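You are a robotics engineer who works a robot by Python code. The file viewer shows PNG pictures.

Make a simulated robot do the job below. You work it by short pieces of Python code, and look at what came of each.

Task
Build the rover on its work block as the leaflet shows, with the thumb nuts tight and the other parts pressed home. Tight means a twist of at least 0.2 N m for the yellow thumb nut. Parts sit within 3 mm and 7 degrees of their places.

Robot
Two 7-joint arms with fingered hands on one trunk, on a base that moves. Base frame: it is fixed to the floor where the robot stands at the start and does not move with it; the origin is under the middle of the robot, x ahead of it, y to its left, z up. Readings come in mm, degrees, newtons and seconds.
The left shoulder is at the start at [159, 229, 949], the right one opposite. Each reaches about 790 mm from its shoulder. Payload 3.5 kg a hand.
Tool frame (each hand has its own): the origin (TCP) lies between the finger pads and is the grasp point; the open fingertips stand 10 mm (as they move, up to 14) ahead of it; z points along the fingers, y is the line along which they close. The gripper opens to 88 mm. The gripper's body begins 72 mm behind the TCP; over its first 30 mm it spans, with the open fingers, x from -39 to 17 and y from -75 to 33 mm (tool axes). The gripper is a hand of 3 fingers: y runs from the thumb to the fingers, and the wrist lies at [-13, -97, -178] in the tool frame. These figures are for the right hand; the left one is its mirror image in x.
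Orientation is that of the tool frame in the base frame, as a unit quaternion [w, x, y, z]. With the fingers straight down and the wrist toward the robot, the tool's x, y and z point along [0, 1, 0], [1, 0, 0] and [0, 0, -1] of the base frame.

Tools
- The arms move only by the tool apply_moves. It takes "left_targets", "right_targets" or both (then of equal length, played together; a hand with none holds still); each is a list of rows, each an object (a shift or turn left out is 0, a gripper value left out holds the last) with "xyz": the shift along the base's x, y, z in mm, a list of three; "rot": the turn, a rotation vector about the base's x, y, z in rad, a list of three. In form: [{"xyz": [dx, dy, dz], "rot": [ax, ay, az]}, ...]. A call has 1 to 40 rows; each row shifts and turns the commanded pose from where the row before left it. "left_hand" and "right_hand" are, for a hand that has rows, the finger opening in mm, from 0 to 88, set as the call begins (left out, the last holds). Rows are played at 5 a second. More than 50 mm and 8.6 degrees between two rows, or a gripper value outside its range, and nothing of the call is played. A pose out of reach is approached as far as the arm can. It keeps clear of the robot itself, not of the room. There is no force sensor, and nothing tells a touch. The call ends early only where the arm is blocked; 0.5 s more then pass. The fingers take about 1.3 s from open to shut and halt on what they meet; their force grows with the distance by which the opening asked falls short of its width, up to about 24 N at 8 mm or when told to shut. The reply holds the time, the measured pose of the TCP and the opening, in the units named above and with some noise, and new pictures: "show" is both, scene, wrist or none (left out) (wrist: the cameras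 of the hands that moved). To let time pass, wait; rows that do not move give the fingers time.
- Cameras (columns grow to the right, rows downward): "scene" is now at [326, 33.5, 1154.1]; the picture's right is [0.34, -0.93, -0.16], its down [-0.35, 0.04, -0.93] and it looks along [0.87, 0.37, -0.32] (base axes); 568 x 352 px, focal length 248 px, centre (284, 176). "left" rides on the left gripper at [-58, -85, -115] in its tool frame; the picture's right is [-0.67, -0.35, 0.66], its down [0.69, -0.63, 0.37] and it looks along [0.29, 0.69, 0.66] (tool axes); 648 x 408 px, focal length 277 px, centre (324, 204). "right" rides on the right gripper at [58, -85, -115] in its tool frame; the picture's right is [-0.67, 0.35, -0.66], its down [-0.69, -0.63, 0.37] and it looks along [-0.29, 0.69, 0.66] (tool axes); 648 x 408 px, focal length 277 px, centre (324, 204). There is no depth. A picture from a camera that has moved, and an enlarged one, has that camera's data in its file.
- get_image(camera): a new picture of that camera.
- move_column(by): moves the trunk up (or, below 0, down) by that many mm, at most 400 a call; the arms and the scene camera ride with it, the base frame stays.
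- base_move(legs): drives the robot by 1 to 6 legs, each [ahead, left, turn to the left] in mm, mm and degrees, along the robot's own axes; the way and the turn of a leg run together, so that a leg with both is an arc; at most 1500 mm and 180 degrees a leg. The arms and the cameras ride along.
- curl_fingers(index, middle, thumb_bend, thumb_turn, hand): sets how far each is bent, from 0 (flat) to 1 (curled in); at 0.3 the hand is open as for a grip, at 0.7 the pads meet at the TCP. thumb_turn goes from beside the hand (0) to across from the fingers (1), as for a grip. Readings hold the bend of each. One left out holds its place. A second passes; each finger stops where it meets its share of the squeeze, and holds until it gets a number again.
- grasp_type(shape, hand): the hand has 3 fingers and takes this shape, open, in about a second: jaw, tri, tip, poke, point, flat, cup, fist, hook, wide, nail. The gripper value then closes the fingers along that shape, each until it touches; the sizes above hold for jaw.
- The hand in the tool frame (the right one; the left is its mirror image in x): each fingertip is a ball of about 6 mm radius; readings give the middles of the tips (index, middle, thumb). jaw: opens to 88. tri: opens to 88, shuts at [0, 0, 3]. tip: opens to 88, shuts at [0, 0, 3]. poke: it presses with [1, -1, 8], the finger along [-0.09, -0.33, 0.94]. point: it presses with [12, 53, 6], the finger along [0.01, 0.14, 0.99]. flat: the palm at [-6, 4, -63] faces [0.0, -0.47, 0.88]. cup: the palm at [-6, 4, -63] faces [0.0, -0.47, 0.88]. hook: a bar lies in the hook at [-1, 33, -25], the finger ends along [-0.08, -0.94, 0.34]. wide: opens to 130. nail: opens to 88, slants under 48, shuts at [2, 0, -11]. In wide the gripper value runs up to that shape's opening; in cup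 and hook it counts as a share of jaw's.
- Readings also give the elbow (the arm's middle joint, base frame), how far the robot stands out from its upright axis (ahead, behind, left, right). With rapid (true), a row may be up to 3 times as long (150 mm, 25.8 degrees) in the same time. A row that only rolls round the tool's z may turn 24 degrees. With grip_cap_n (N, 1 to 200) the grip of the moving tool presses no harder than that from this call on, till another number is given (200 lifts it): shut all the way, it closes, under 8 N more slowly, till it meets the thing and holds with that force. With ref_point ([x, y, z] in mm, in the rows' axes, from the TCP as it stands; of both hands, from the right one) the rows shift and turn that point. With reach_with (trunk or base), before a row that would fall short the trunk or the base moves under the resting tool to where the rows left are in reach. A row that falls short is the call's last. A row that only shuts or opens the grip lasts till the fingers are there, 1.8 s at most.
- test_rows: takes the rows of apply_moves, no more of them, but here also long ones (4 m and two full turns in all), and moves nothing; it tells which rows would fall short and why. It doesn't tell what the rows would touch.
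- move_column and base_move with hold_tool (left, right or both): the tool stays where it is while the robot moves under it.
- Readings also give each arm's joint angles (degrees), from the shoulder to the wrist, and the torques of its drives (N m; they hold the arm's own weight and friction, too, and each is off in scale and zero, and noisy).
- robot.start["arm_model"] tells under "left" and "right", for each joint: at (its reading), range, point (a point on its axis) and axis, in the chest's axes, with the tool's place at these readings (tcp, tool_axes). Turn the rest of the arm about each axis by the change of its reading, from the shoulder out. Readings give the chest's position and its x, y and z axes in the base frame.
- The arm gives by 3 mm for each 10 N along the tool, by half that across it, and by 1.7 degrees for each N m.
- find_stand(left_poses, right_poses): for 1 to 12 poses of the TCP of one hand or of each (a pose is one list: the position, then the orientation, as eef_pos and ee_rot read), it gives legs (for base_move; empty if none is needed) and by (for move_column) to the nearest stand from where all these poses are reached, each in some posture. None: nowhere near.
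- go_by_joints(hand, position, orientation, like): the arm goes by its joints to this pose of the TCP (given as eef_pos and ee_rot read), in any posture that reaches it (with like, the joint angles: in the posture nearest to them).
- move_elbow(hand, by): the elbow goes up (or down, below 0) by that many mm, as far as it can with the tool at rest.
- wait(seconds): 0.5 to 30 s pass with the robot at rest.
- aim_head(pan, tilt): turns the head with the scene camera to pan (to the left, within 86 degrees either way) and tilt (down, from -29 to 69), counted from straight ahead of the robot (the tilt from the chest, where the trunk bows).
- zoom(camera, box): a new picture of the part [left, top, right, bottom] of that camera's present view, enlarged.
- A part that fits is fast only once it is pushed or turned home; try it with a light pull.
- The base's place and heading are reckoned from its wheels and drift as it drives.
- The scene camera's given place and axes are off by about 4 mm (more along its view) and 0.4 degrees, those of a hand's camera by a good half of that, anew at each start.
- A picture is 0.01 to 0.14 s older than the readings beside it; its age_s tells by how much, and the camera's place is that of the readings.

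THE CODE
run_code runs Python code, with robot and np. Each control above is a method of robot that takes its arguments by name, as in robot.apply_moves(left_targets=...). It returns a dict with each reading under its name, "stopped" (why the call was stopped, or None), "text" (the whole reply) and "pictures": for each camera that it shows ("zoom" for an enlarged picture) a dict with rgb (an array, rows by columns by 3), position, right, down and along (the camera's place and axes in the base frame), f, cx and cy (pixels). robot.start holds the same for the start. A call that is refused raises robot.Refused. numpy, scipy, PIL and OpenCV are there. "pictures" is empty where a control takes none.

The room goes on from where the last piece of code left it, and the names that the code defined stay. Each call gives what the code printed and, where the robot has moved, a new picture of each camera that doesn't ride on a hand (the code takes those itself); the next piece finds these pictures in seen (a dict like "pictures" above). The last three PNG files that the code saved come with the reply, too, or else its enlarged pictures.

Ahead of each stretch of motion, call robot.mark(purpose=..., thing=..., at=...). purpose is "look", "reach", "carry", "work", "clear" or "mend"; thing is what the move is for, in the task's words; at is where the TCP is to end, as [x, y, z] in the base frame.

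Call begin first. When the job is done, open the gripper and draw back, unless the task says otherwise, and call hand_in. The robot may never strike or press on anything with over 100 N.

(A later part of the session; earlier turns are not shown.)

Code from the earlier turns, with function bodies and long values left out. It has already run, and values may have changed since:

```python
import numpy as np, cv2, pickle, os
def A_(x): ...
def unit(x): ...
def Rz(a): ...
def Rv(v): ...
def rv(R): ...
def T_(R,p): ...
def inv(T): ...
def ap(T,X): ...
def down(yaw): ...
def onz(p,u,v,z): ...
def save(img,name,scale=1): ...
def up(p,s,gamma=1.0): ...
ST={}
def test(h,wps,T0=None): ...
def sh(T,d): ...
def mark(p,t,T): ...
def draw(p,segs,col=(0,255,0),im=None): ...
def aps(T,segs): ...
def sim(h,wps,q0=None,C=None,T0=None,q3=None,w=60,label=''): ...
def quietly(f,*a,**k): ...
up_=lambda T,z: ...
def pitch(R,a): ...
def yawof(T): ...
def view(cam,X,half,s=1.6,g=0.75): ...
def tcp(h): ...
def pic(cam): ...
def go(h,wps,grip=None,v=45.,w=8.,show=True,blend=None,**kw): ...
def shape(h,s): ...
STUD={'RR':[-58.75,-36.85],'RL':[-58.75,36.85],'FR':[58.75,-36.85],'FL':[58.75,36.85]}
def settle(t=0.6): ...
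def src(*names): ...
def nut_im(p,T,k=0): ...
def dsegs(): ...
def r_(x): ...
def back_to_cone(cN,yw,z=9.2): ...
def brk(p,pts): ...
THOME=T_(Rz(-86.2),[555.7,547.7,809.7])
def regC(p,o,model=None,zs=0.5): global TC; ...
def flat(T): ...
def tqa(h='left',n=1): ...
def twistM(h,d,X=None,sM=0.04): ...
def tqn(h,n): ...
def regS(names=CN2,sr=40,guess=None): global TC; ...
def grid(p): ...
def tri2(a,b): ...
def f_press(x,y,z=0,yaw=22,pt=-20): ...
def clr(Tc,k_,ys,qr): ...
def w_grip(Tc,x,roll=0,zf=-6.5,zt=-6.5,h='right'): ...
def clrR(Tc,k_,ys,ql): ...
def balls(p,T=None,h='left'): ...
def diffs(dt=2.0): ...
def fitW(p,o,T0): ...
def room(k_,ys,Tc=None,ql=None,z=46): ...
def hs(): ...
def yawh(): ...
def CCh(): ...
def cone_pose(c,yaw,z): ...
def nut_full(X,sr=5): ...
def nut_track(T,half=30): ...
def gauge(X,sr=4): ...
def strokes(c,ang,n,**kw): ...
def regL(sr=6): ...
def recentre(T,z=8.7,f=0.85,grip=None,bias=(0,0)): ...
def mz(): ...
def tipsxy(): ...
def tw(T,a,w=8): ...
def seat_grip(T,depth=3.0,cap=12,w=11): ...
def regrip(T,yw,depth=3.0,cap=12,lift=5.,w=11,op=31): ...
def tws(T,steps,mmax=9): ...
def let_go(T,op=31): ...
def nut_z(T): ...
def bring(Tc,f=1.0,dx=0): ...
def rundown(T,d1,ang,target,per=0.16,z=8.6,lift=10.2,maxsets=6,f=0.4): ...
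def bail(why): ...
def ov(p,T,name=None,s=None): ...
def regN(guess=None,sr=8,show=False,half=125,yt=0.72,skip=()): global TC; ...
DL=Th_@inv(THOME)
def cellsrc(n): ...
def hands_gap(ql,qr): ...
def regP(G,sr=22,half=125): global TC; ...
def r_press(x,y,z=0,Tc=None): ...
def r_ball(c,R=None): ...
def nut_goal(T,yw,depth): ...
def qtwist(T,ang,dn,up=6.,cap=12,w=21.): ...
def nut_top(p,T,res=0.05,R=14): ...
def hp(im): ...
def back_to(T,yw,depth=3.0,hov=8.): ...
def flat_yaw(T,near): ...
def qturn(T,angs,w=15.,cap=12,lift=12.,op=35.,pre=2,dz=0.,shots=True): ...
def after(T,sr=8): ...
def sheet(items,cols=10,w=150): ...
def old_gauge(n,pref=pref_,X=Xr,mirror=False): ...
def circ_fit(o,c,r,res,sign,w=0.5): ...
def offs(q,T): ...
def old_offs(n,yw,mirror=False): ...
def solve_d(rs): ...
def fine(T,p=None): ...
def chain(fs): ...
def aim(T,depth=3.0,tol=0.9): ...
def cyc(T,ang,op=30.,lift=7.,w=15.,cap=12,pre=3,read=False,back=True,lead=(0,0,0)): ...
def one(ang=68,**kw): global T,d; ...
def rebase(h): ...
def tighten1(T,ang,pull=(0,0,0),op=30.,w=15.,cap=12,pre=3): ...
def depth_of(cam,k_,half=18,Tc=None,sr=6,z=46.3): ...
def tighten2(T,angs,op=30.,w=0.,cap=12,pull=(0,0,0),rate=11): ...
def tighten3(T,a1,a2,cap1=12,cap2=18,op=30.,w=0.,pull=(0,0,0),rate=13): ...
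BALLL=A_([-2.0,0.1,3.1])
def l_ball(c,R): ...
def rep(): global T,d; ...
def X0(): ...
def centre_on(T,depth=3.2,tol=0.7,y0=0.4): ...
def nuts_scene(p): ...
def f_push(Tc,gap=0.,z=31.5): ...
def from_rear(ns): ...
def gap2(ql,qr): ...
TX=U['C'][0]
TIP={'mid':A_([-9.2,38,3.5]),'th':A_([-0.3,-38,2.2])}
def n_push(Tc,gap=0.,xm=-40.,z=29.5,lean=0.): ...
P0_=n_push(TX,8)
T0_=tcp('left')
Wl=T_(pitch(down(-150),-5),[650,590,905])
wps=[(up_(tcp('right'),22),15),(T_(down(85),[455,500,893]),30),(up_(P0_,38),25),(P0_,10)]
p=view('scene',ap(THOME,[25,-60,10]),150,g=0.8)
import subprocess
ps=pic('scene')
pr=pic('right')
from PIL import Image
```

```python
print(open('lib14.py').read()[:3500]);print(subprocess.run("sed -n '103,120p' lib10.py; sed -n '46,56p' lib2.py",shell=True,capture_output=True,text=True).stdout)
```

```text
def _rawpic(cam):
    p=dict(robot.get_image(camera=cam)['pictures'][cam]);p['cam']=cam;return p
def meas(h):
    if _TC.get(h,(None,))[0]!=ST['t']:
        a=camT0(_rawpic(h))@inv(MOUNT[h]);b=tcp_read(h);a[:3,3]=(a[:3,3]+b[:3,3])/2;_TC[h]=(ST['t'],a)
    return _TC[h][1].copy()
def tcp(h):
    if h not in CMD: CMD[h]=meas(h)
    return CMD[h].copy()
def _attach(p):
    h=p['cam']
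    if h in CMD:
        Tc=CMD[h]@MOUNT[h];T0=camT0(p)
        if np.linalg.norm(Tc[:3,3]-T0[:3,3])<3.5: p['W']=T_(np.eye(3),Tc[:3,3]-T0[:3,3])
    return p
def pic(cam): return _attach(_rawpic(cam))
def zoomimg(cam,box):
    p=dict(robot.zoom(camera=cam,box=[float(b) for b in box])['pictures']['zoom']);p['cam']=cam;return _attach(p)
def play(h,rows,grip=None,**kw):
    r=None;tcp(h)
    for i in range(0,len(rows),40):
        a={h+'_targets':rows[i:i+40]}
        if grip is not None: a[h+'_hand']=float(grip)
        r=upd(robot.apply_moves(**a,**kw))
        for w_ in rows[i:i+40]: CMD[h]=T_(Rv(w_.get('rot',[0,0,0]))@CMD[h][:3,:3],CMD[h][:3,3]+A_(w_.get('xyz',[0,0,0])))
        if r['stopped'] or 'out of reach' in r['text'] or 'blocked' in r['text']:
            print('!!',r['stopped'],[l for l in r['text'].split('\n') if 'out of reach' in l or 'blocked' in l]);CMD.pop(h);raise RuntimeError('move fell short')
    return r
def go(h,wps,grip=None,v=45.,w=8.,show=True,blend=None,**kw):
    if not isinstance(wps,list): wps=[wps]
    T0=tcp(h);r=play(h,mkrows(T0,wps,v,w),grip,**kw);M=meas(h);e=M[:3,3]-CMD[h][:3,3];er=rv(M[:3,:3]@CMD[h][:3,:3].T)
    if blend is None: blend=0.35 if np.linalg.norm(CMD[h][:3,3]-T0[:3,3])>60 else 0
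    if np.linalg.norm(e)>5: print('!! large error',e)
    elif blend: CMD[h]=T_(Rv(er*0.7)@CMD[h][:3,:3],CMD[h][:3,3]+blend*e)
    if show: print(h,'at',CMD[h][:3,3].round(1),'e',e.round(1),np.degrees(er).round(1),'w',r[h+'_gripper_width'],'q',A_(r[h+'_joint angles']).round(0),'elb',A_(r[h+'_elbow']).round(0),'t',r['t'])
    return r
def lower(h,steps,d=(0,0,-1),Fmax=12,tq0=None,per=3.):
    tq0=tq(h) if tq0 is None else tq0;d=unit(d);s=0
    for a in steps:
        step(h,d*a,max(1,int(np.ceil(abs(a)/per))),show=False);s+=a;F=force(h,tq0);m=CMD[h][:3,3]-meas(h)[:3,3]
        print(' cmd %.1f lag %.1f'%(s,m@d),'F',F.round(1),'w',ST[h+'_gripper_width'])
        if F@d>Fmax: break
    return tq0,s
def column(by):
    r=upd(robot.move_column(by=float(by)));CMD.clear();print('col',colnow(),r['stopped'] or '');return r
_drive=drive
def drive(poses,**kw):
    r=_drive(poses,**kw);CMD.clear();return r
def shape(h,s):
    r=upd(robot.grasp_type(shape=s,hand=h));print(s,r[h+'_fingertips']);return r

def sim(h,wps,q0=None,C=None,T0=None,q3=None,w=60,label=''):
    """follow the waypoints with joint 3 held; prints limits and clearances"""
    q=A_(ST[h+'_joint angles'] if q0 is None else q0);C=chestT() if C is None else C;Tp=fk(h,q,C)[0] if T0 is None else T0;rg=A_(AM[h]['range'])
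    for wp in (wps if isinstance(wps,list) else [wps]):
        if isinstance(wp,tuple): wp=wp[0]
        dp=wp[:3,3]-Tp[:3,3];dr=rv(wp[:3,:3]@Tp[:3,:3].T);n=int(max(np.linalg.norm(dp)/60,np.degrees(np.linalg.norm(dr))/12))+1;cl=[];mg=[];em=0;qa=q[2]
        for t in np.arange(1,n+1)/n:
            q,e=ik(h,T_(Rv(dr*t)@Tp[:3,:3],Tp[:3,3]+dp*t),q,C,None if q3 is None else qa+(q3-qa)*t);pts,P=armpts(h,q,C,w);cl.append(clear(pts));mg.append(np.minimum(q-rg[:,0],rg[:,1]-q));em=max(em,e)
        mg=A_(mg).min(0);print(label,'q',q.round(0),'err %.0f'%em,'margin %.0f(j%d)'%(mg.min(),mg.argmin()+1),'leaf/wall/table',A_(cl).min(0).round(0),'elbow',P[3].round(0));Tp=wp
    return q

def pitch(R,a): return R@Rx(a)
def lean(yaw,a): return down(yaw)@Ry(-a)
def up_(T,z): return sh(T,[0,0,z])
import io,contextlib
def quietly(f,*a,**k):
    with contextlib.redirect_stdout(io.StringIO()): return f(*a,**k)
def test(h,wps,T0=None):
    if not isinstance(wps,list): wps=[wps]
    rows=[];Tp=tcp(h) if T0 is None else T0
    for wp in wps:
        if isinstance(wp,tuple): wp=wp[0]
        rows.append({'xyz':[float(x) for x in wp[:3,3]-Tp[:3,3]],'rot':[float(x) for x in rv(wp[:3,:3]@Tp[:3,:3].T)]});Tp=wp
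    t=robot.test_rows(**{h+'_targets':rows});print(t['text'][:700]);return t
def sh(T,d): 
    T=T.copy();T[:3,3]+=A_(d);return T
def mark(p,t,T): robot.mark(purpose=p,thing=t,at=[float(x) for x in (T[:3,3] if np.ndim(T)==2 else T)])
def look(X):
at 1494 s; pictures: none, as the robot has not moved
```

```python
Tm=THOME@T_(Rz(22),[16,-32,0])
def mixT(A,B,t):
    return T_(Rv(rv(B[:3,:3]@A[:3,:3].T)*t)@A[:3,:3],A[:3,3]+(B[:3,3]-A[:3,3])*t)
Wa=n_push(TX,0);Wb=n_push(Tm,0)
print(Wa[:3,3].round(1),Wb[:3,3].round(1),tcp('right')[:3,3].round(1),yawof(Wa),yawof(Wb))
for T_w in (Wa,Wb): print(ap(inv(THOME)@T_w,A_([TIP['mid'],TIP['th']])).round(1))
sim('right',[Wa,Wb,n_push(THOME,0),n_push(THOME@T_(Rz(-35),[10,15,0]),0)],w=80);t=test('right',[Wa,Wb,n_push(THOME,0),n_push(THOME@T_(Rz(-35),[10,15,0]),0)])
print(ST['right_fingertips'])
```

```text
[445.3 483.4 824.1] [469.5 504.1 842. ] [440.  478.4 821.9] -138.58320574309286 -147.5217487313051
[[  21.6 -130.     6.9]
 [  86.8  -90.9   16.2]]
[[ -0.  -99.1  29.5]
 [ 70.9 -70.4  29.5]]
 q [  77.   16. -101.   82.  130.  -62.  -69.] err 0 margin 34(j5) leaf/wall/table [ 45. 502.  69.] elbow [ 384.  223. 1159.]
 q [  79.   15. -101.   76.  142.  -58.  -74.] err 0 margin 22(j5) leaf/wall/table [ 25. 477.  90.] elbow [ 388.  229. 1167.]
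 q [  79.   12. -101.   77.  131.  -40.  -55.] err 0 margin 26(j5) leaf/wall/table [ 33. 480.  90.] elbow [ 391.  242. 1165.]
 q [  78.   11. -101.   84.   71.  -28.   23.] err 0 margin 34(j2) leaf/wall/table [ 56. 475.  90.] elbow [ 390.  246. 1160.]
every row is in reach
right fingertips at the last pose, as now bent (base frame): [[529.0, 606.0, 839.0], [542.0, 601.0, 839.0], [502.0, 535.0, 838.0]]
[[4.6, 37.7, 4.1], [-8.1, 38.3, 4.2], [0.9, -38.3, 3.2]]
at 1494 s; pictures: scene
```

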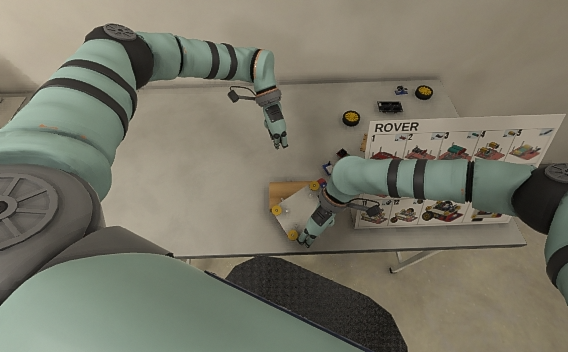

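```python
Tm=THOME@T_(Rz(17),[14,-30,0]);Wb=n_push(Tm,0)
mark('mend','chassis (push it back onto its block)',Wb)
go('right',[(Wa,4),(Wb,4)],w=3,show=False);settle(0.3)
print(ST['right_fingertips'],ST['t'])
p=view('scene',ap(THOME,[15,-30,15]),150,g=0.8);save(draw(p,aps(Tm,dsegs())+balls(p,tcp('right'),'right')),'a.png');pr=up(pic('right'),1.6,0.8);save(draw(pr,aps(Tm,dsegs())),'b.png');pl=up(pic('left'),1.6,0.8);save(draw(pl,aps(DL@Tm,dsegs())),'c.png')
```

```text
[[4.6, 37.7, 4.1], [-8.5, 37.8, 2.4], [0.9, -38.3, 3.2]] 1497.0
at 1497 s; pictures: scene, a.png, b.png, c.png
```

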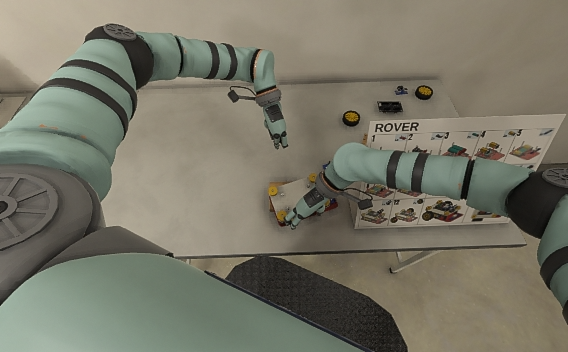

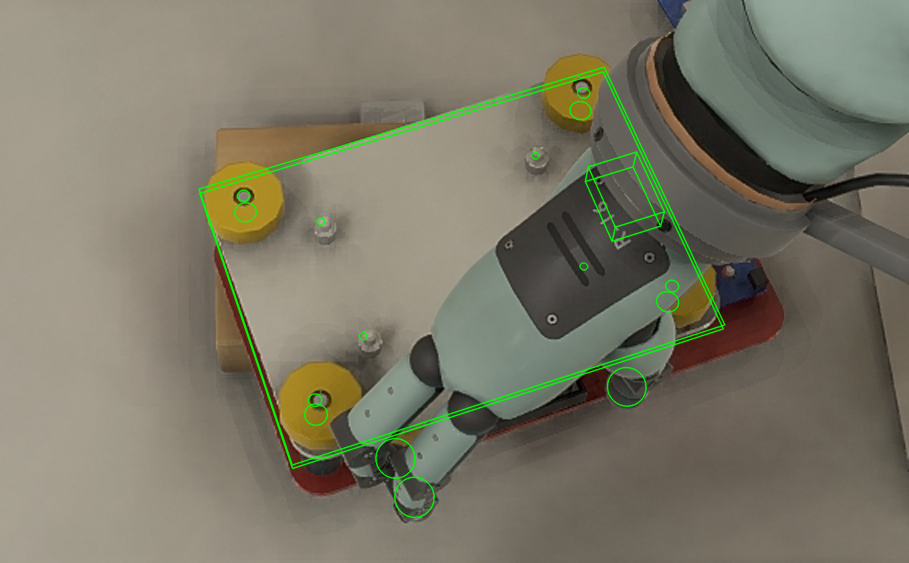

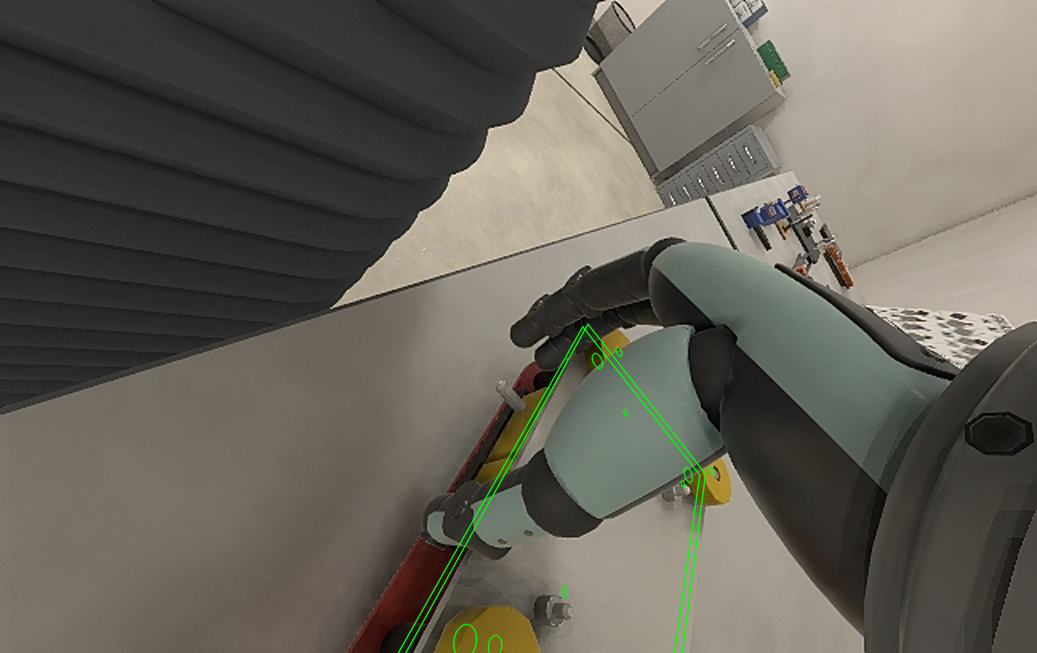

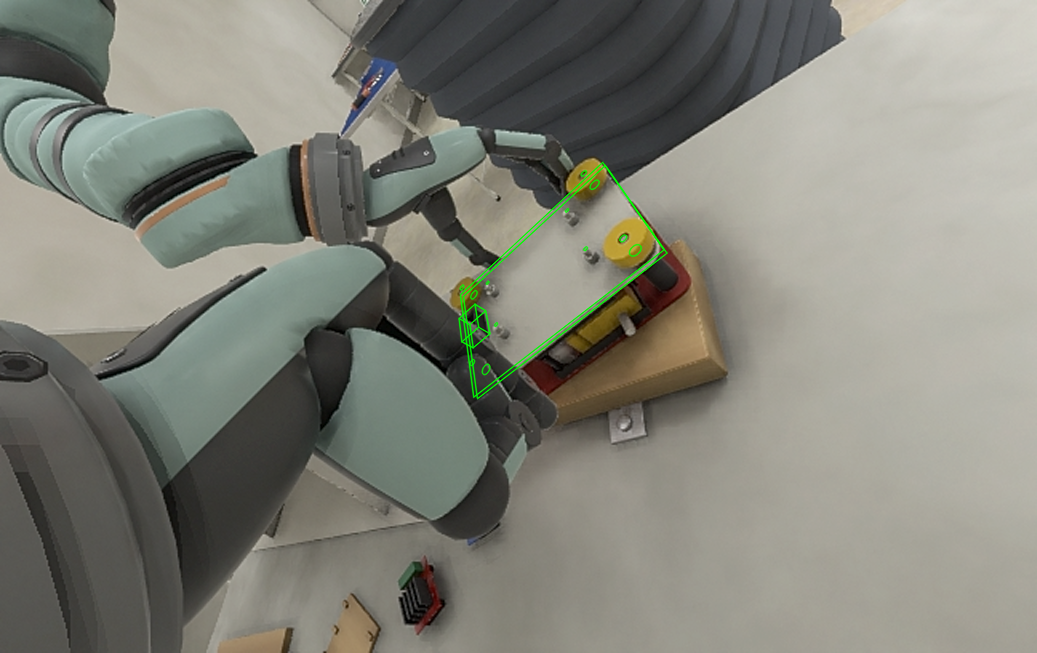

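```python
Tt=THOME@T_(Rz(-42),[6,20,0])
wps=[n_push(mixT(Tm,Tt,t),0) for t in (0.25,0.5,0.75,1)]
q=sim('right',wps,w=80)
N=T_(np.eye(3),ap(Tt,STUD['FR']+[46.4]))
for yw in (110,102,94,70,50): sim('right',[nut_goal(N,yw,2.5)],q0=q,w=60,label='yaw %d th %d'%(yw,yw-yawof(Tt)))
for n in range(494,503):
    print('-----',n);print(cellsrc(n)[:620])
```

```text
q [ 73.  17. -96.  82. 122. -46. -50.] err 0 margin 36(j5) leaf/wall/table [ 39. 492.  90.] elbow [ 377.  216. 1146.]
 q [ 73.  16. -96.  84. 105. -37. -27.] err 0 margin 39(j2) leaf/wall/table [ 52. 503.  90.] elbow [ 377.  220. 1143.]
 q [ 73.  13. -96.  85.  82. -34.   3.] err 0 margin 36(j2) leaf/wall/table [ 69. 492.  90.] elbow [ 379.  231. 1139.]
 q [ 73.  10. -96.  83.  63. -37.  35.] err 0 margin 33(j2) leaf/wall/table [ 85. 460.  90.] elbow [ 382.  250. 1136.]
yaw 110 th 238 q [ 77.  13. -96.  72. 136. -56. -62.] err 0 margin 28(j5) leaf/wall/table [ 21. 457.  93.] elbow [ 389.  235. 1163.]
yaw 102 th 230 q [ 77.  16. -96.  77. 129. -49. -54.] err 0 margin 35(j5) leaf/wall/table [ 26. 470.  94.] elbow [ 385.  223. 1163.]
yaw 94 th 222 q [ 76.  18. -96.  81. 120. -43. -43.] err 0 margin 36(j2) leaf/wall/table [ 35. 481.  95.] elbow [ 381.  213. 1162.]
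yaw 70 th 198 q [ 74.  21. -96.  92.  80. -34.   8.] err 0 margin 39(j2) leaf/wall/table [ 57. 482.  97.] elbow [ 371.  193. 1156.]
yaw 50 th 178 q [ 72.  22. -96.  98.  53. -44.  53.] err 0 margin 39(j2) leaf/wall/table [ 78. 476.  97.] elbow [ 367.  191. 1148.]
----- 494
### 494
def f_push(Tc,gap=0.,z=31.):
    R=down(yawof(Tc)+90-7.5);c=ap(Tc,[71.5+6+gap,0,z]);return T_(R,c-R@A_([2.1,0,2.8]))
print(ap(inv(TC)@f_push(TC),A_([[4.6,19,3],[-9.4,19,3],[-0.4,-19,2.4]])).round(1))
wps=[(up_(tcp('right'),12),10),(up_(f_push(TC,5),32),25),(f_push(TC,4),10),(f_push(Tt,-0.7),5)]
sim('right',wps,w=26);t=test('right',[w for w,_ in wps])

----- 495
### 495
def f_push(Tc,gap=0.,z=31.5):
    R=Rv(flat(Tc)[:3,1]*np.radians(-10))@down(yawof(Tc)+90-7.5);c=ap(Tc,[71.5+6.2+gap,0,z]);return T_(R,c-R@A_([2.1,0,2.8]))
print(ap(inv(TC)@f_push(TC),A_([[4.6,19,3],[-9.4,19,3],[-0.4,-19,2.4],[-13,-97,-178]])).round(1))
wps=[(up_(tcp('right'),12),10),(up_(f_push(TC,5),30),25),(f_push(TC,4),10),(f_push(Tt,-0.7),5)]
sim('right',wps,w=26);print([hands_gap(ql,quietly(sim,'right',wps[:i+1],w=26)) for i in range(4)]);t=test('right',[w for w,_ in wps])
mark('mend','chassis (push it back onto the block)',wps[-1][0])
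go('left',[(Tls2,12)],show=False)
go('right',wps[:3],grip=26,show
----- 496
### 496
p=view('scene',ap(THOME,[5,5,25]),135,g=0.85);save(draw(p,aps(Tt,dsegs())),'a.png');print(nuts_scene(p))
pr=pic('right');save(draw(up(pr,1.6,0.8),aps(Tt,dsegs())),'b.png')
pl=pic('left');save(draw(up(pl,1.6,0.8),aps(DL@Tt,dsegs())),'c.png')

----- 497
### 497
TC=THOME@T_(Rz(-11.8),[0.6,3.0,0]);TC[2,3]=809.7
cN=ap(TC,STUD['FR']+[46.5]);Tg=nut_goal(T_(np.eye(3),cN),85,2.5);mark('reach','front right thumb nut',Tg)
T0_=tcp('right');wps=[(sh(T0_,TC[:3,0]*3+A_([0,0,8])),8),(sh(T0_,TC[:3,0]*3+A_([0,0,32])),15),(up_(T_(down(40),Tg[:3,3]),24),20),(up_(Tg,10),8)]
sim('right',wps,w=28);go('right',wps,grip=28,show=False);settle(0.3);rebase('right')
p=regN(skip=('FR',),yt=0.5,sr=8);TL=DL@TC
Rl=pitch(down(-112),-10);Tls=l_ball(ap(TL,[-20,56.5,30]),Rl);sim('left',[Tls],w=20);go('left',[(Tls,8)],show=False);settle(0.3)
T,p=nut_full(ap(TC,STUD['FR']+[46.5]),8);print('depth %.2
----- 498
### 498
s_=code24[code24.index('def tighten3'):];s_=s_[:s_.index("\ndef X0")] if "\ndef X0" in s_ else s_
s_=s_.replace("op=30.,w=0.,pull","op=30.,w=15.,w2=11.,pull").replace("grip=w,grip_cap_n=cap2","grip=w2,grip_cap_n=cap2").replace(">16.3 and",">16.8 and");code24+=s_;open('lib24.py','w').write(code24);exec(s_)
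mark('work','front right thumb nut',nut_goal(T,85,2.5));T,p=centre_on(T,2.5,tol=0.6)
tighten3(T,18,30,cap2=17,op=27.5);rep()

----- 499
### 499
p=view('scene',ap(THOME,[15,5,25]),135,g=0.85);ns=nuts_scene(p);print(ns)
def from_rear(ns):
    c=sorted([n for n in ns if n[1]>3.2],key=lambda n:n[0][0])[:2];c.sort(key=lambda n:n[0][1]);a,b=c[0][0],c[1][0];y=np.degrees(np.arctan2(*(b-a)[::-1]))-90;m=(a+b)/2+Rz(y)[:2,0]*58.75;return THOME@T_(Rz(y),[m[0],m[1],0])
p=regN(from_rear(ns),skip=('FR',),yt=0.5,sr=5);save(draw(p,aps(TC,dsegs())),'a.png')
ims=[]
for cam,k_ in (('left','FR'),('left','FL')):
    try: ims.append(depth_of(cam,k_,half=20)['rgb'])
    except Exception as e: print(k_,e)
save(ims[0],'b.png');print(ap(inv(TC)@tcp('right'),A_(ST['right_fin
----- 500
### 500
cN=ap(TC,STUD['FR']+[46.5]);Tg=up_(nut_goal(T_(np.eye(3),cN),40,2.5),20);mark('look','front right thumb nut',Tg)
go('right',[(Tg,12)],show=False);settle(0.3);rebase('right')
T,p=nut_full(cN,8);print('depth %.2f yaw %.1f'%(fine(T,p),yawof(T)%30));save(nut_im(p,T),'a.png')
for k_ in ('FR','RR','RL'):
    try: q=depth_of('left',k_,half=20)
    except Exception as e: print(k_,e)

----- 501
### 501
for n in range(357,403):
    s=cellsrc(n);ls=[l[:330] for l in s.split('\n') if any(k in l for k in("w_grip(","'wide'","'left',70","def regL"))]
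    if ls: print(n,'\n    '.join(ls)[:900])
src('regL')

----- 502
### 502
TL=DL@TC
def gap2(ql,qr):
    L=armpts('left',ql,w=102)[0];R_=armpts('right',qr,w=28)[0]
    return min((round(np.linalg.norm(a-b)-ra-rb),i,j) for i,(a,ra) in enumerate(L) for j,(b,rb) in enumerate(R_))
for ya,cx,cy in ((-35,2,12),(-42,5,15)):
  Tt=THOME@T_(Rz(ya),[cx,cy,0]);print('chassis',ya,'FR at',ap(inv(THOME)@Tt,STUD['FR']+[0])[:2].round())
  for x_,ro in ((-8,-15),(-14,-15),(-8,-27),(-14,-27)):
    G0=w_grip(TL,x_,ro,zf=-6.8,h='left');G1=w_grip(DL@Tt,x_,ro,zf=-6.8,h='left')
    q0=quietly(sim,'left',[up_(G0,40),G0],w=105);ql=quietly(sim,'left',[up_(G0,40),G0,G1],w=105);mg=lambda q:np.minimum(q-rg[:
at 1497 s; pictures: none, as the robot has not moved
```

```python
Tt=THOME@T_(Rz(-50),[9,23,0])
wps=[n_push(mixT(Tm,Tt,t),0) for t in (0.25,0.5,0.75,1)]
q=sim('right',wps,w=80);t=test('right',wps)
print(hands_gap(A_(ST['left_joint angles']),q))
mark('mend','chassis (push it onto the middle of its block, turned for the last nut)',wps[-1])
go('right',wps,v=6,w=6,show=False);settle(0.3)
print(ST['right_fingertips'],ST['t'])
p=view('scene',ap(THOME,[10,10,15]),150,g=0.8);save(draw(p,aps(Tt,dsegs())+balls(p,tcp('right'),'right')),'a.png');pl=up(pic('left'),1.6,0.8);save(draw(pl,aps(DL@Tt,dsegs())),'c.png');print(nuts_scene(p))
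```

```text
q [ 73.  17. -96.  83. 120. -45. -47.] err 0 margin 37(j5) leaf/wall/table [ 40. 494.  90.] elbow [ 376.  215. 1146.]
 q [ 73.  16. -96.  85.  98. -35. -19.] err 0 margin 39(j2) leaf/wall/table [ 55. 507.  90.] elbow [ 376.  220. 1142.]
 q [ 73.  13. -96.  85.  73. -34.  17.] err 0 margin 36(j2) leaf/wall/table [ 75. 482.  90.] elbow [ 379.  234. 1138.]
 q [ 73.   8. -96.  82.  55. -40.  50.] err 0 margin 31(j2) leaf/wall/table [ 90. 447.  90.] elbow [ 383.  257. 1135.]
every row is in reach
right fingertips at the last pose, as now bent (base frame): [[556.0, 616.0, 839.0], [568.0, 608.0, 840.0], [512.0, 554.0, 839.0]]
(40, 9, 3)
[[4.6, 37.7, 4.1], [-9.7, 38.3, 3.4], [0.9, -38.3, 3.2]] 1502.0
[(array([-16.5, 100.7]), 3.5, np.int32(2813)), (array([68. , 63.3]), 1.3, np.int32(3083))]
at 1502 s; pictures: scene, a.png, c.png
```

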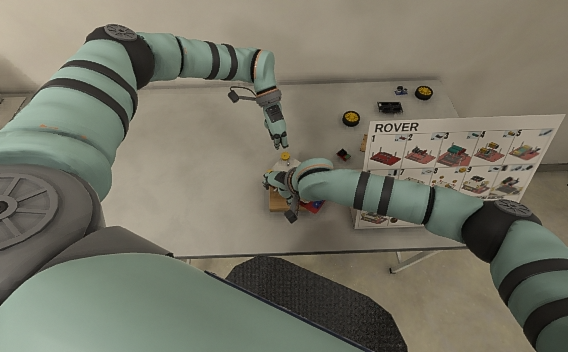

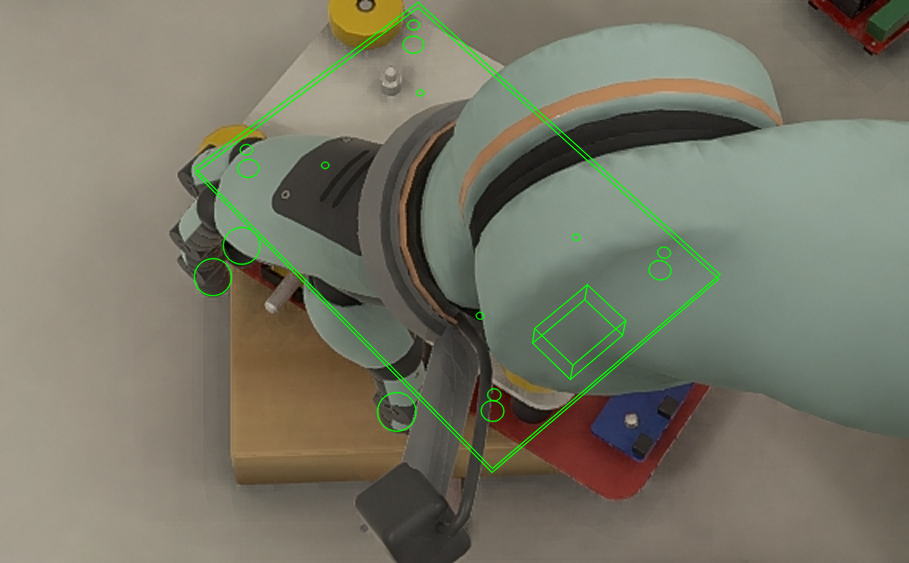

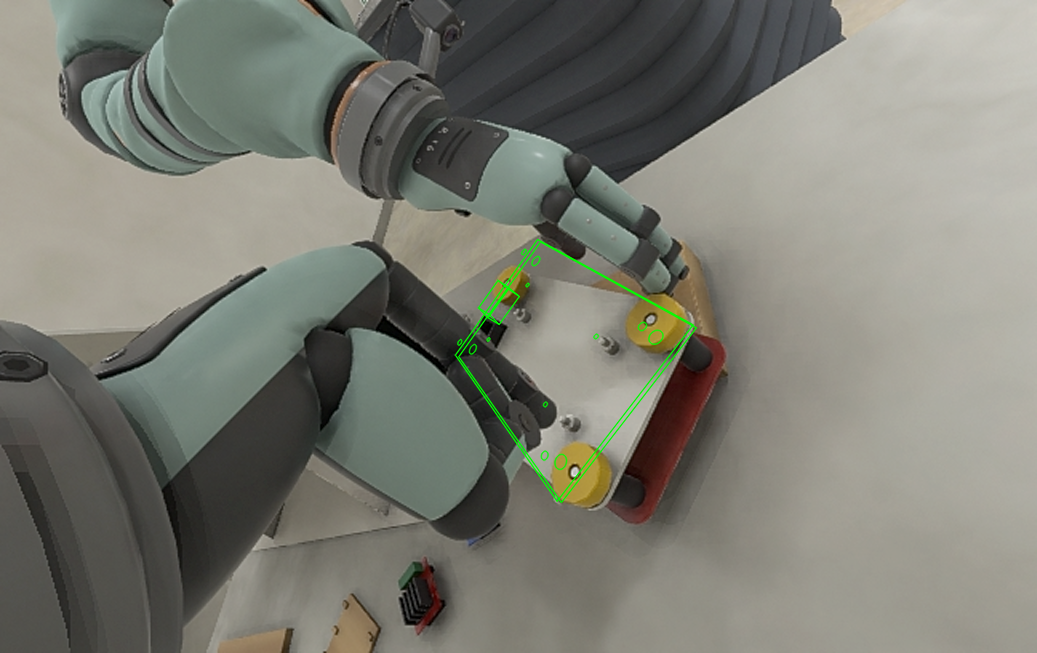

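```python
ps_=p;pl_=pl
plc=dict(pl_)
ol={'nRL':(574,471),'nRR':(651,319),'nFR':(508,283)}
for k_,uv in ol.items(): print(k_,ap(inv(DL@THOME),onz(pl_,*uv,ap(DL@THOME,[0,0,46.4])[2])).round(1))
print(ap(inv(THOME),onz(ps_,366,5,ap(THOME,[0,0,46.4])[2])).round(1))
def from_pts(d):
    A=A_([STUD[k] for k in d]);B=A_([d[k][:2] for k in d]);a=A-A.mean(0);b=B-B.mean(0);th=np.degrees(np.arctan2((a[:,0]*b[:,1]-a[:,1]*b[:,0]).sum(),(a*b).sum()));t=B.mean(0)-Rz(th)[:2,:2]@A.mean(0);print('pose',t.round(1),round(th,1));return THOME@T_(Rz(th),[t[0],t[1],0])
TC=from_pts({k_[1:]:ap(inv(DL@THOME),onz(pl_,*uv,ap(DL@THOME,[0,0,46.4])[2])) for k_,uv in ol.items()})
save(draw(ps_,aps(TC,dsegs())),'a.png');save(draw(pl_,aps(DL@TC,dsegs())),'b.png')
print(ap(inv(TC)@tcp('right'),A_(ST['right_fingertips'])).round(1))
```

```text
nRL [-17.2 101.3  46.4]
nRR [-61.6  42.4  46.4]
nFR [ 31.5 -26.4  46.4]
[-16.4 100.4  46.4]
pose [ 7.3 37.2] -36.8
[[-42.8 -69.9  28.9]
 [-41.8 -55.6  29.7]
 [ 33.1 -74.8  28.7]]
at 1502 s; pictures: a.png, b.png
```

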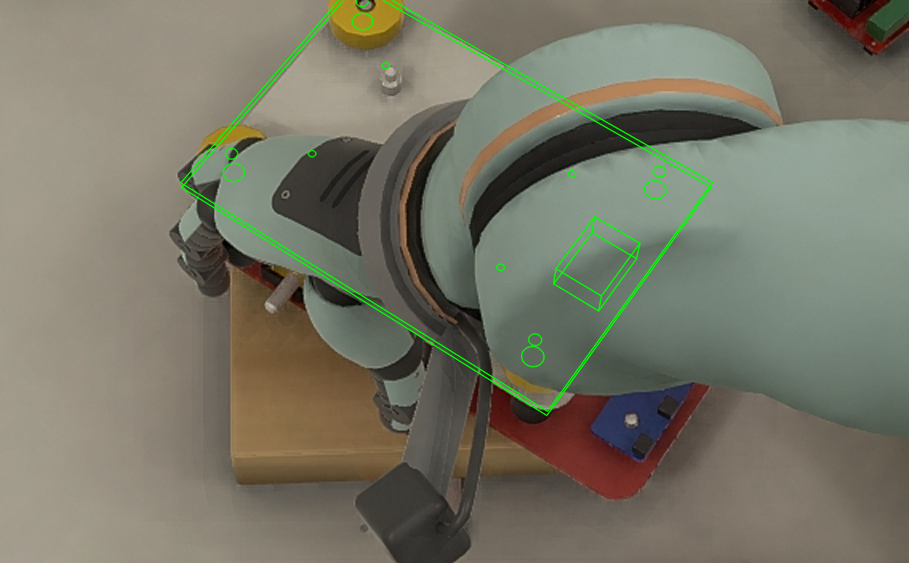

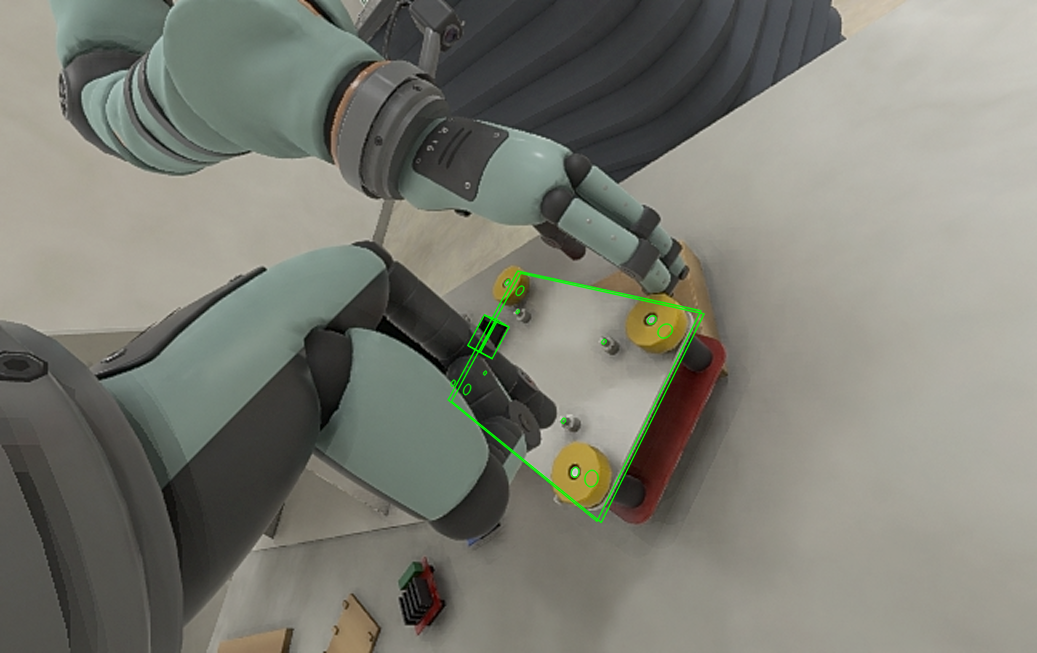

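```python
print(ST['left_fingertips']);
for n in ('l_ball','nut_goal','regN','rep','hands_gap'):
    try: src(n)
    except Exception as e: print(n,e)
print(subprocess.run("grep -n -A7 'def l_ball\\|def nut_goal\\|def regN\\|def hands_gap' lib*.py | cut -c1-330",shell=True,capture_output=True,text=True).stdout[-2500:])
TL=DL@TC;Tt=THOME@T_(Rz(-48),[-2,26,0]);N=T_(np.eye(3),ap(Tt,STUD['FR']+[46.4]))
qr=[quietly(sim,'right',[up_(nut_goal(N,yw,2.5),dz)],w=28) for yw,dz in ((94,25),(94,0),(50,0))]
for yw in (-115,-130,-145):
    Rl=pitch(down(yw),-10);A=l_ball(ap(TL,[30,61,30]),Rl);B=l_ball(ap(DL@Tt,[30,56.5,30]),Rl);C_=l_ball(ap(DL@Tt,[-35,56.5,30]),Rl)
    ql=[quietly(sim,'left',w_,w=20) for w_ in ([A],[A,B],[A,B,C_])];print(yw,[[hands_gap(a,b)[0] for b in qr] for a in ql]);sim('left',[A,B,C_],w=20)
    print(ap(inv(DL@Tt)@B,A_(ST['left_fingertips'])).round(0))
```

```text
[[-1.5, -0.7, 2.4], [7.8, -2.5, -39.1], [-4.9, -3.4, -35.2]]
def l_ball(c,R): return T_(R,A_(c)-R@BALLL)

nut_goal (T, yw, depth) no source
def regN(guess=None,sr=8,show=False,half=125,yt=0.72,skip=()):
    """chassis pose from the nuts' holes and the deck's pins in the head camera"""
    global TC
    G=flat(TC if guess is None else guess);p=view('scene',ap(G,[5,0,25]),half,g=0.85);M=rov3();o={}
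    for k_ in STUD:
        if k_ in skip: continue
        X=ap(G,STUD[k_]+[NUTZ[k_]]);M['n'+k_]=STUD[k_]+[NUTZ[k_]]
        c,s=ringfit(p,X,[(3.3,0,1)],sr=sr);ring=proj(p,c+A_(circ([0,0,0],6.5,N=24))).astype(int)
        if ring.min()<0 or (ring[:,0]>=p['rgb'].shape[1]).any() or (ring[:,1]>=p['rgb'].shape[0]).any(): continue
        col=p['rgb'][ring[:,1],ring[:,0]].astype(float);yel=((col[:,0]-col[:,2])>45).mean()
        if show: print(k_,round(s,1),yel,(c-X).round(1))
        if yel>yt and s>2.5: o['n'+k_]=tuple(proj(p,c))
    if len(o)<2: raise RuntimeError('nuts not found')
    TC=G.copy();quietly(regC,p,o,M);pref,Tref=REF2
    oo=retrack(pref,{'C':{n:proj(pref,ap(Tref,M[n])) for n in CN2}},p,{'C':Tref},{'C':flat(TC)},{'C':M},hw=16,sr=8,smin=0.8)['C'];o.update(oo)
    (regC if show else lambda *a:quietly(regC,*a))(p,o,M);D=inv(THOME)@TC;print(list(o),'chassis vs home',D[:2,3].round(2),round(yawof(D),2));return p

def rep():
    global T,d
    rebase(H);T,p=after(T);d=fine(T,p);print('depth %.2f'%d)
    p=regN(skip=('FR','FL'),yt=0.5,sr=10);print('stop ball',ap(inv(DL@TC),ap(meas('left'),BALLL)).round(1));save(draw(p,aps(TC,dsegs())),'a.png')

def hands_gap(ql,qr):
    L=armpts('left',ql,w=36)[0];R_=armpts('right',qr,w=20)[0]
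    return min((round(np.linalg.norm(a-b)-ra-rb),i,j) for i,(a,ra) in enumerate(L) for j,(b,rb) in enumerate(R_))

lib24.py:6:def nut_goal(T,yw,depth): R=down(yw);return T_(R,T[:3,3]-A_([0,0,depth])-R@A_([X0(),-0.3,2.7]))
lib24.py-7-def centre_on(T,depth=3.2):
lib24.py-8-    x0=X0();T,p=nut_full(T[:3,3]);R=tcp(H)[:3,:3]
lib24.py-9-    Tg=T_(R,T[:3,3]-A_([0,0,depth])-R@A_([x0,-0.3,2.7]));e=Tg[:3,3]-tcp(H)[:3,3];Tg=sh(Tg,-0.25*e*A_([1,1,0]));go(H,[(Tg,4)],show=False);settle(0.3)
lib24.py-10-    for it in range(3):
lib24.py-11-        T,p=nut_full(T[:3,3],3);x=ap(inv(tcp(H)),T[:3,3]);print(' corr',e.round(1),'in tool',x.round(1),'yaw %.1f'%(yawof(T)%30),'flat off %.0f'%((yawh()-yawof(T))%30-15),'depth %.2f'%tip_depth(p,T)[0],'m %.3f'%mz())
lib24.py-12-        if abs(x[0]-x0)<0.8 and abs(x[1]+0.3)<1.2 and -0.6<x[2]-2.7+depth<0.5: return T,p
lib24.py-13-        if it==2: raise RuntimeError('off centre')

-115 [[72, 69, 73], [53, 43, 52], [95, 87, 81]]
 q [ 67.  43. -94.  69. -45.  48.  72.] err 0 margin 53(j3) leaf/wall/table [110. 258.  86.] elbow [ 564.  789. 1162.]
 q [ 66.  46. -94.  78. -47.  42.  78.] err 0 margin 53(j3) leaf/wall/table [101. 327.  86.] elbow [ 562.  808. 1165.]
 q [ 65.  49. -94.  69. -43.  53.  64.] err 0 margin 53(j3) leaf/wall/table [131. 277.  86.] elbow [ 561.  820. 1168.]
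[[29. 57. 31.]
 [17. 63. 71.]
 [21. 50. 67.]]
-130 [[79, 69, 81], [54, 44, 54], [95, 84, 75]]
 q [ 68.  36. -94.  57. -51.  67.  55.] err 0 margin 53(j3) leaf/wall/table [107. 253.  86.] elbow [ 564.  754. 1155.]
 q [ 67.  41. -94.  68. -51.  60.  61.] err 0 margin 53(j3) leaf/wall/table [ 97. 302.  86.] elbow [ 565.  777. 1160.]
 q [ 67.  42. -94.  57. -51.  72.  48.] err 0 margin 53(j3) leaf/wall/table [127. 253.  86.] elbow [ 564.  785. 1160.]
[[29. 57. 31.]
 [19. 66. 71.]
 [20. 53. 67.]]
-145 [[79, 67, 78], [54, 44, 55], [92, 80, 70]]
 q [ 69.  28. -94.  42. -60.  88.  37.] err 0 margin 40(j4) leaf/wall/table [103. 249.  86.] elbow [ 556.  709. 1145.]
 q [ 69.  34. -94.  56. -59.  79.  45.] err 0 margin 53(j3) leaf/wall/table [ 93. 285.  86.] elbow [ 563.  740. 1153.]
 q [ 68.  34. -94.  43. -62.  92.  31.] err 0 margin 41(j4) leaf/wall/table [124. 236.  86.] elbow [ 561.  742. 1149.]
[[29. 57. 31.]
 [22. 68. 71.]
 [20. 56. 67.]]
at 1502 s; pictures: none, as the robot has not moved
```

```python
Rl=pitch(down(-122),-10);A=l_ball(ap(TL,[30,62,30]),Rl);B=l_ball(ap(DL@Tt,[30,56.3,30]),Rl)
T0_=tcp('right');Hv=up_(nut_goal(N,92,2.5),30)
wps=[(sh(T0_,-TC[:3,1]*5+A_([0,0,3])),6),(sh(T0_,-TC[:3,1]*6+A_([0,0,45])),18),(Hv,20)]
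q=sim('right',wps,w=70);t=test('right',wps);print(hands_gap(A_(ST['left_joint angles']),q))
mark('reach','front right thumb nut',Hv)
go('right',wps,show=False);shape('right','nail')
mark('mend','chassis (push it back toward the middle of the block)',B)
go('left',[(up_(A,35),25),(A,12)],show=False);settle(0.3);rebase('left')
print(ap(inv(TL),ap(tcp('left'),BALLL)).round(1))
p=view('scene',ap(THOME,[10,25,15]),150,g=0.8);save(draw(p,aps(TC,dsegs())+balls(p,inv(DL)@tcp('left'),'left')),'a.png');pl=up(pic('left'),1.6,0.8);save(draw(pl,aps(DL@TC,dsegs())),'c.png');print(nuts_scene(p))
```

```text
q [ 64.   8. -85.  84.  56. -50.  42.] err 0 margin 31(j2) leaf/wall/table [103. 455.  93.] elbow [ 360.  252. 1095.]
 q [ 70.  11. -85.  90.  60. -54.  47.] err 0 margin 34(j2) leaf/wall/table [119. 455. 135.] elbow [ 375.  243. 1127.]
 q [ 72.  18. -85.  83. 111. -52. -30.] err 0 margin 37(j2) leaf/wall/table [ 54. 467. 135.] elbow [ 374.  211. 1147.]
every row is in reach
right fingertips at the last pose, as now bent (base frame): [[505.0, 571.0, 883.0], [519.0, 573.0, 883.0], [513.0, 495.0, 883.0]]
(69, 9, 3)
nail [[0.3, 48.8, 2.1], [-6.7, -2.8, -34.9], [-0.1, -49.7, 0.8]]
[28.7 60.3 29.4]
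[(array([-16.2, 101. ]), 5.4, np.int32(4093)), (array([-60.4,  41.6]), 5.5, np.int32(4759)), (array([-48.7,  -3.5]), 3.5, np.int32(921)), (array([ 34.1, -28.7]), 5.6, np.int32(5320)), (array([-57.6, -54.2]), 0.5, np.int32(2685))]
at 1508 s; pictures: scene, a.png, c.png
```

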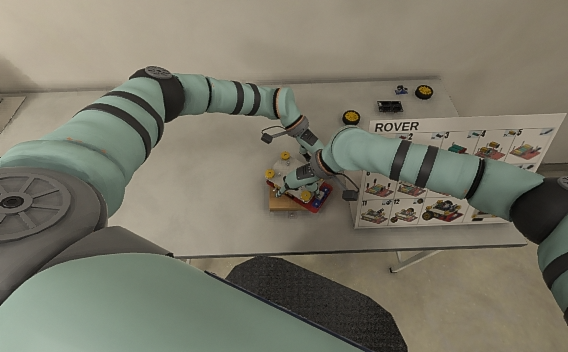

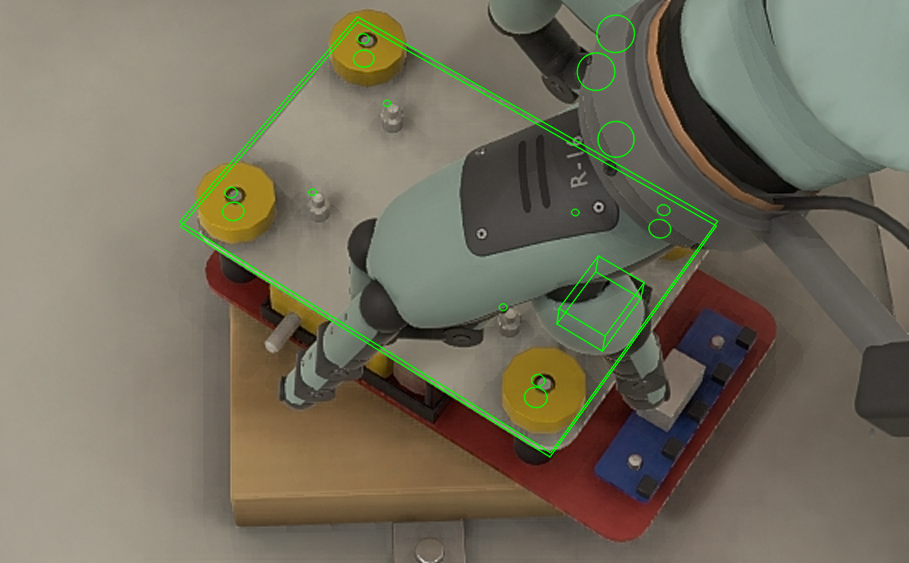

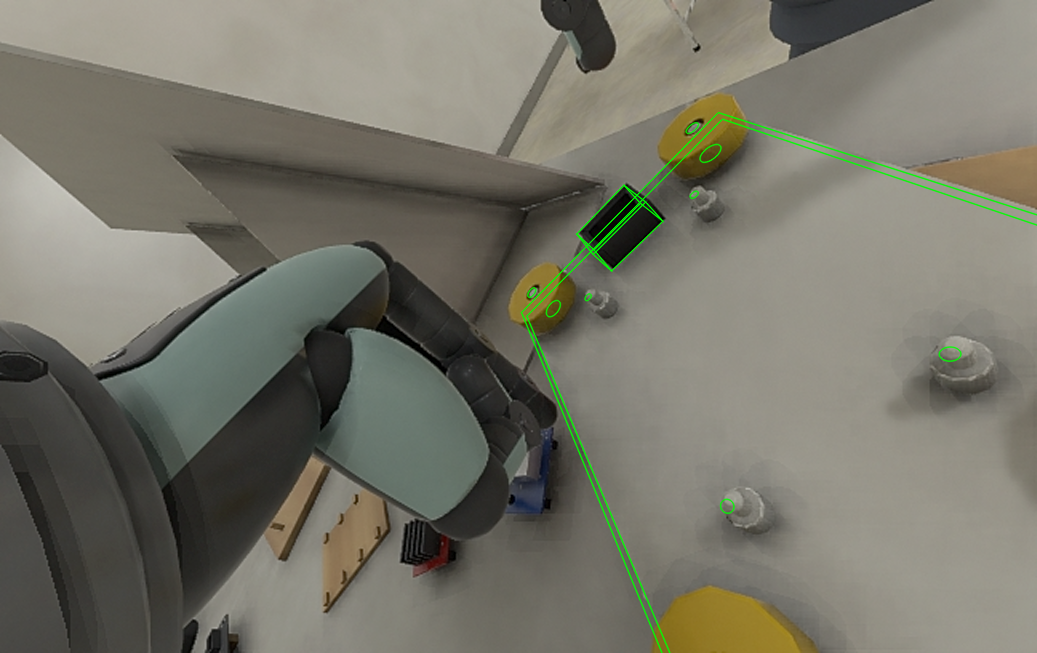

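```python
print([(n,[l[l.index('shape('):][:30] for l in cellsrc(n).split('\n') if 'shape(' in l]) for n in range(380,509) if 'shape(' in cellsrc(n)][-14:])
go('left',[(B,4.5)],show=False);settle(0.3)
p=view('scene',ap(THOME,[10,25,15]),150,g=0.8);ns=nuts_scene(p);print(ns);pl=up(pic('left'),1.6,0.8);save(draw(p,aps(Tt,dsegs())),'a.png');save(draw(pl,aps(DL@Tt,dsegs())),'c.png')
```

```text
[(404, ["shape('right','poke')"]), (405, ["shape('left','jaw')"]), (484, ["shape('left','poke')", "shape('right','jaw')"]), (503, ["shape('left','wide')"]), (508, ["shape('left','poke')"])]
[(array([-5.3, 80.9]), 5.1, np.int32(3949)), (array([-56.9,  27.9]), 5.6, np.int32(4836)), (array([79. , -1.5]), 5.0, np.int32(4150)), (array([ 27.4, -54.4]), 5.8, np.int32(5707))]
at 1511 s; pictures: scene, a.png, c.png
```

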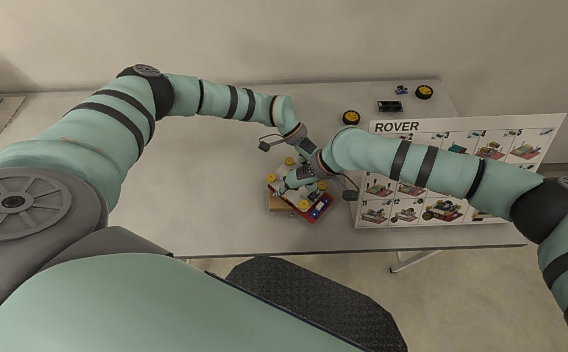

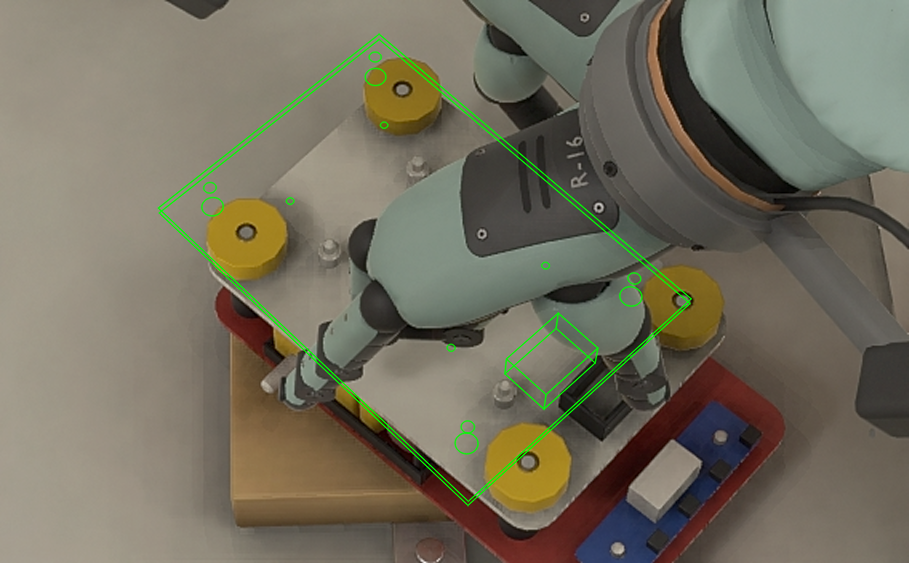

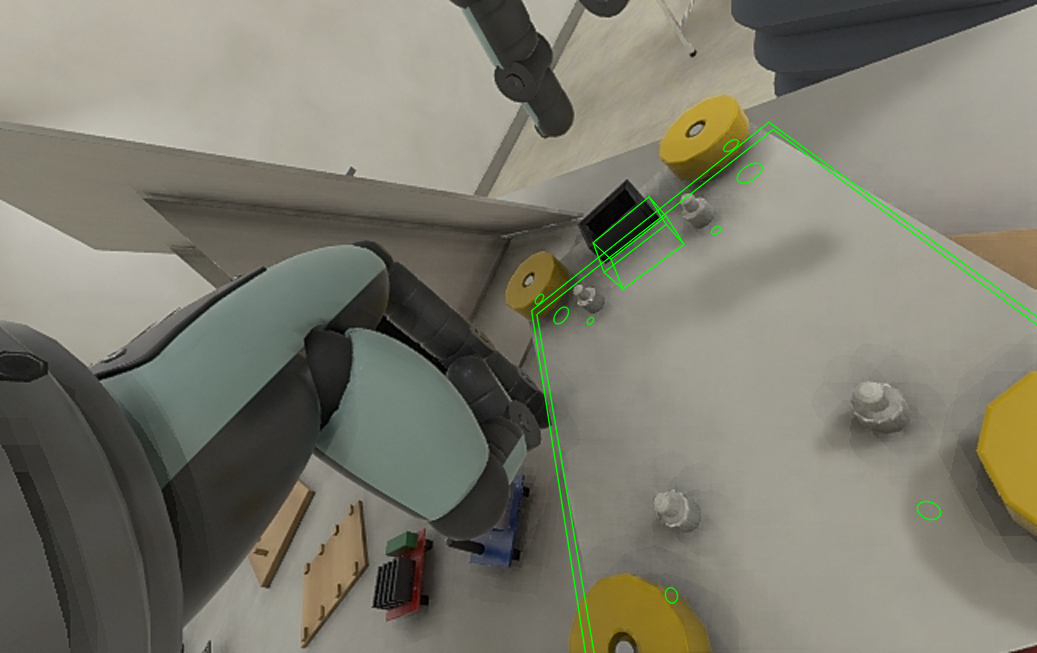

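```python
G=from_pts({'RL':ns[0][0],'RR':ns[1][0],'FL':ns[2][0],'FR':ns[3][0]})
p=regN(G,yt=0.5,sr=4);TL=DL@TC;print('ball',ap(inv(TL),ap(tcp('left'),BALLL)).round(1),ST['left_fingertips'])
cN=ap(TC,STUD['FR']+[46.5]);N=T_(np.eye(3),cN)
for yw in (96,92,88,84): sim('right',[up_(nut_goal(N,yw,2.5),10),nut_goal(N,yw,2.5)],w=28,label='yaw %d th %d'%(yw,yw-yawof(TC)))
T,p=nut_full(cN,8);print('depth %.2f yaw %.1f'%(fine(T,p),yawof(T)%30),'flat yaw',flat_yaw(T,85),(T[:3,3]-cN).round(1));save(nut_im(p,T),'a.png')
```

```text
pose [11.  13.2] -44.3
['nRR', 'nRL', 'nFR', 'nFL', 'pL', 'dkrR'] chassis vs home [11.09 12.47] -44.41
ball [14.6 54.8 29.9] [[-1.5, -0.7, 2.4], [8.1, -3.5, -40.2], [-4.9, -3.4, -35.2]]
yaw 96 th 226 q [ 68.  19. -83.  84. 111. -56. -36.] err 0 margin 42(j2) leaf/wall/table [ 42. 488. 115.] elbow [ 360.  199. 1126.]
yaw 96 th 226 q [ 66.  19. -83.  82. 111. -56. -37.] err 0 margin 42(j2) leaf/wall/table [ 37. 488. 105.] elbow [ 358.  202. 1119.]
yaw 92 th 222 q [ 67.  20. -83.  86. 107. -54. -30.] err 0 margin 43(j2) leaf/wall/table [ 46. 495. 115.] elbow [ 358.  195. 1124.]
yaw 92 th 222 q [ 66.  20. -83.  84. 106. -54. -32.] err 0 margin 43(j2) leaf/wall/table [ 42. 495. 105.] elbow [ 355.  198. 1117.]
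yaw 88 th 218 q [ 67.  21. -83.  88. 102. -52. -24.] err 0 margin 44(j2) leaf/wall/table [ 49. 500. 115.] elbow [ 355.  191. 1123.]
yaw 88 th 218 q [ 65.  20. -83.  86. 102. -52. -26.] err 0 margin 43(j2) leaf/wall/table [ 46. 500. 105.] elbow [ 352.  194. 1116.]
yaw 84 th 214 q [ 66.  22. -83.  90.  97. -51. -18.] err 0 margin 45(j2) leaf/wall/table [ 52. 505. 115.] elbow [ 352.  187. 1121.]
yaw 84 th 214 q [ 65.  21. -83.  88.  97. -50. -19.] err 0 margin 44(j2) leaf/wall/table [ 48. 505. 105.] elbow [ 350.  190. 1114.]
depth 0.27 yaw 7.7 flat yaw 82.7172711154237 [ 0.1 -0.3 -0.6]
at 1511 s; pictures: a.png
```

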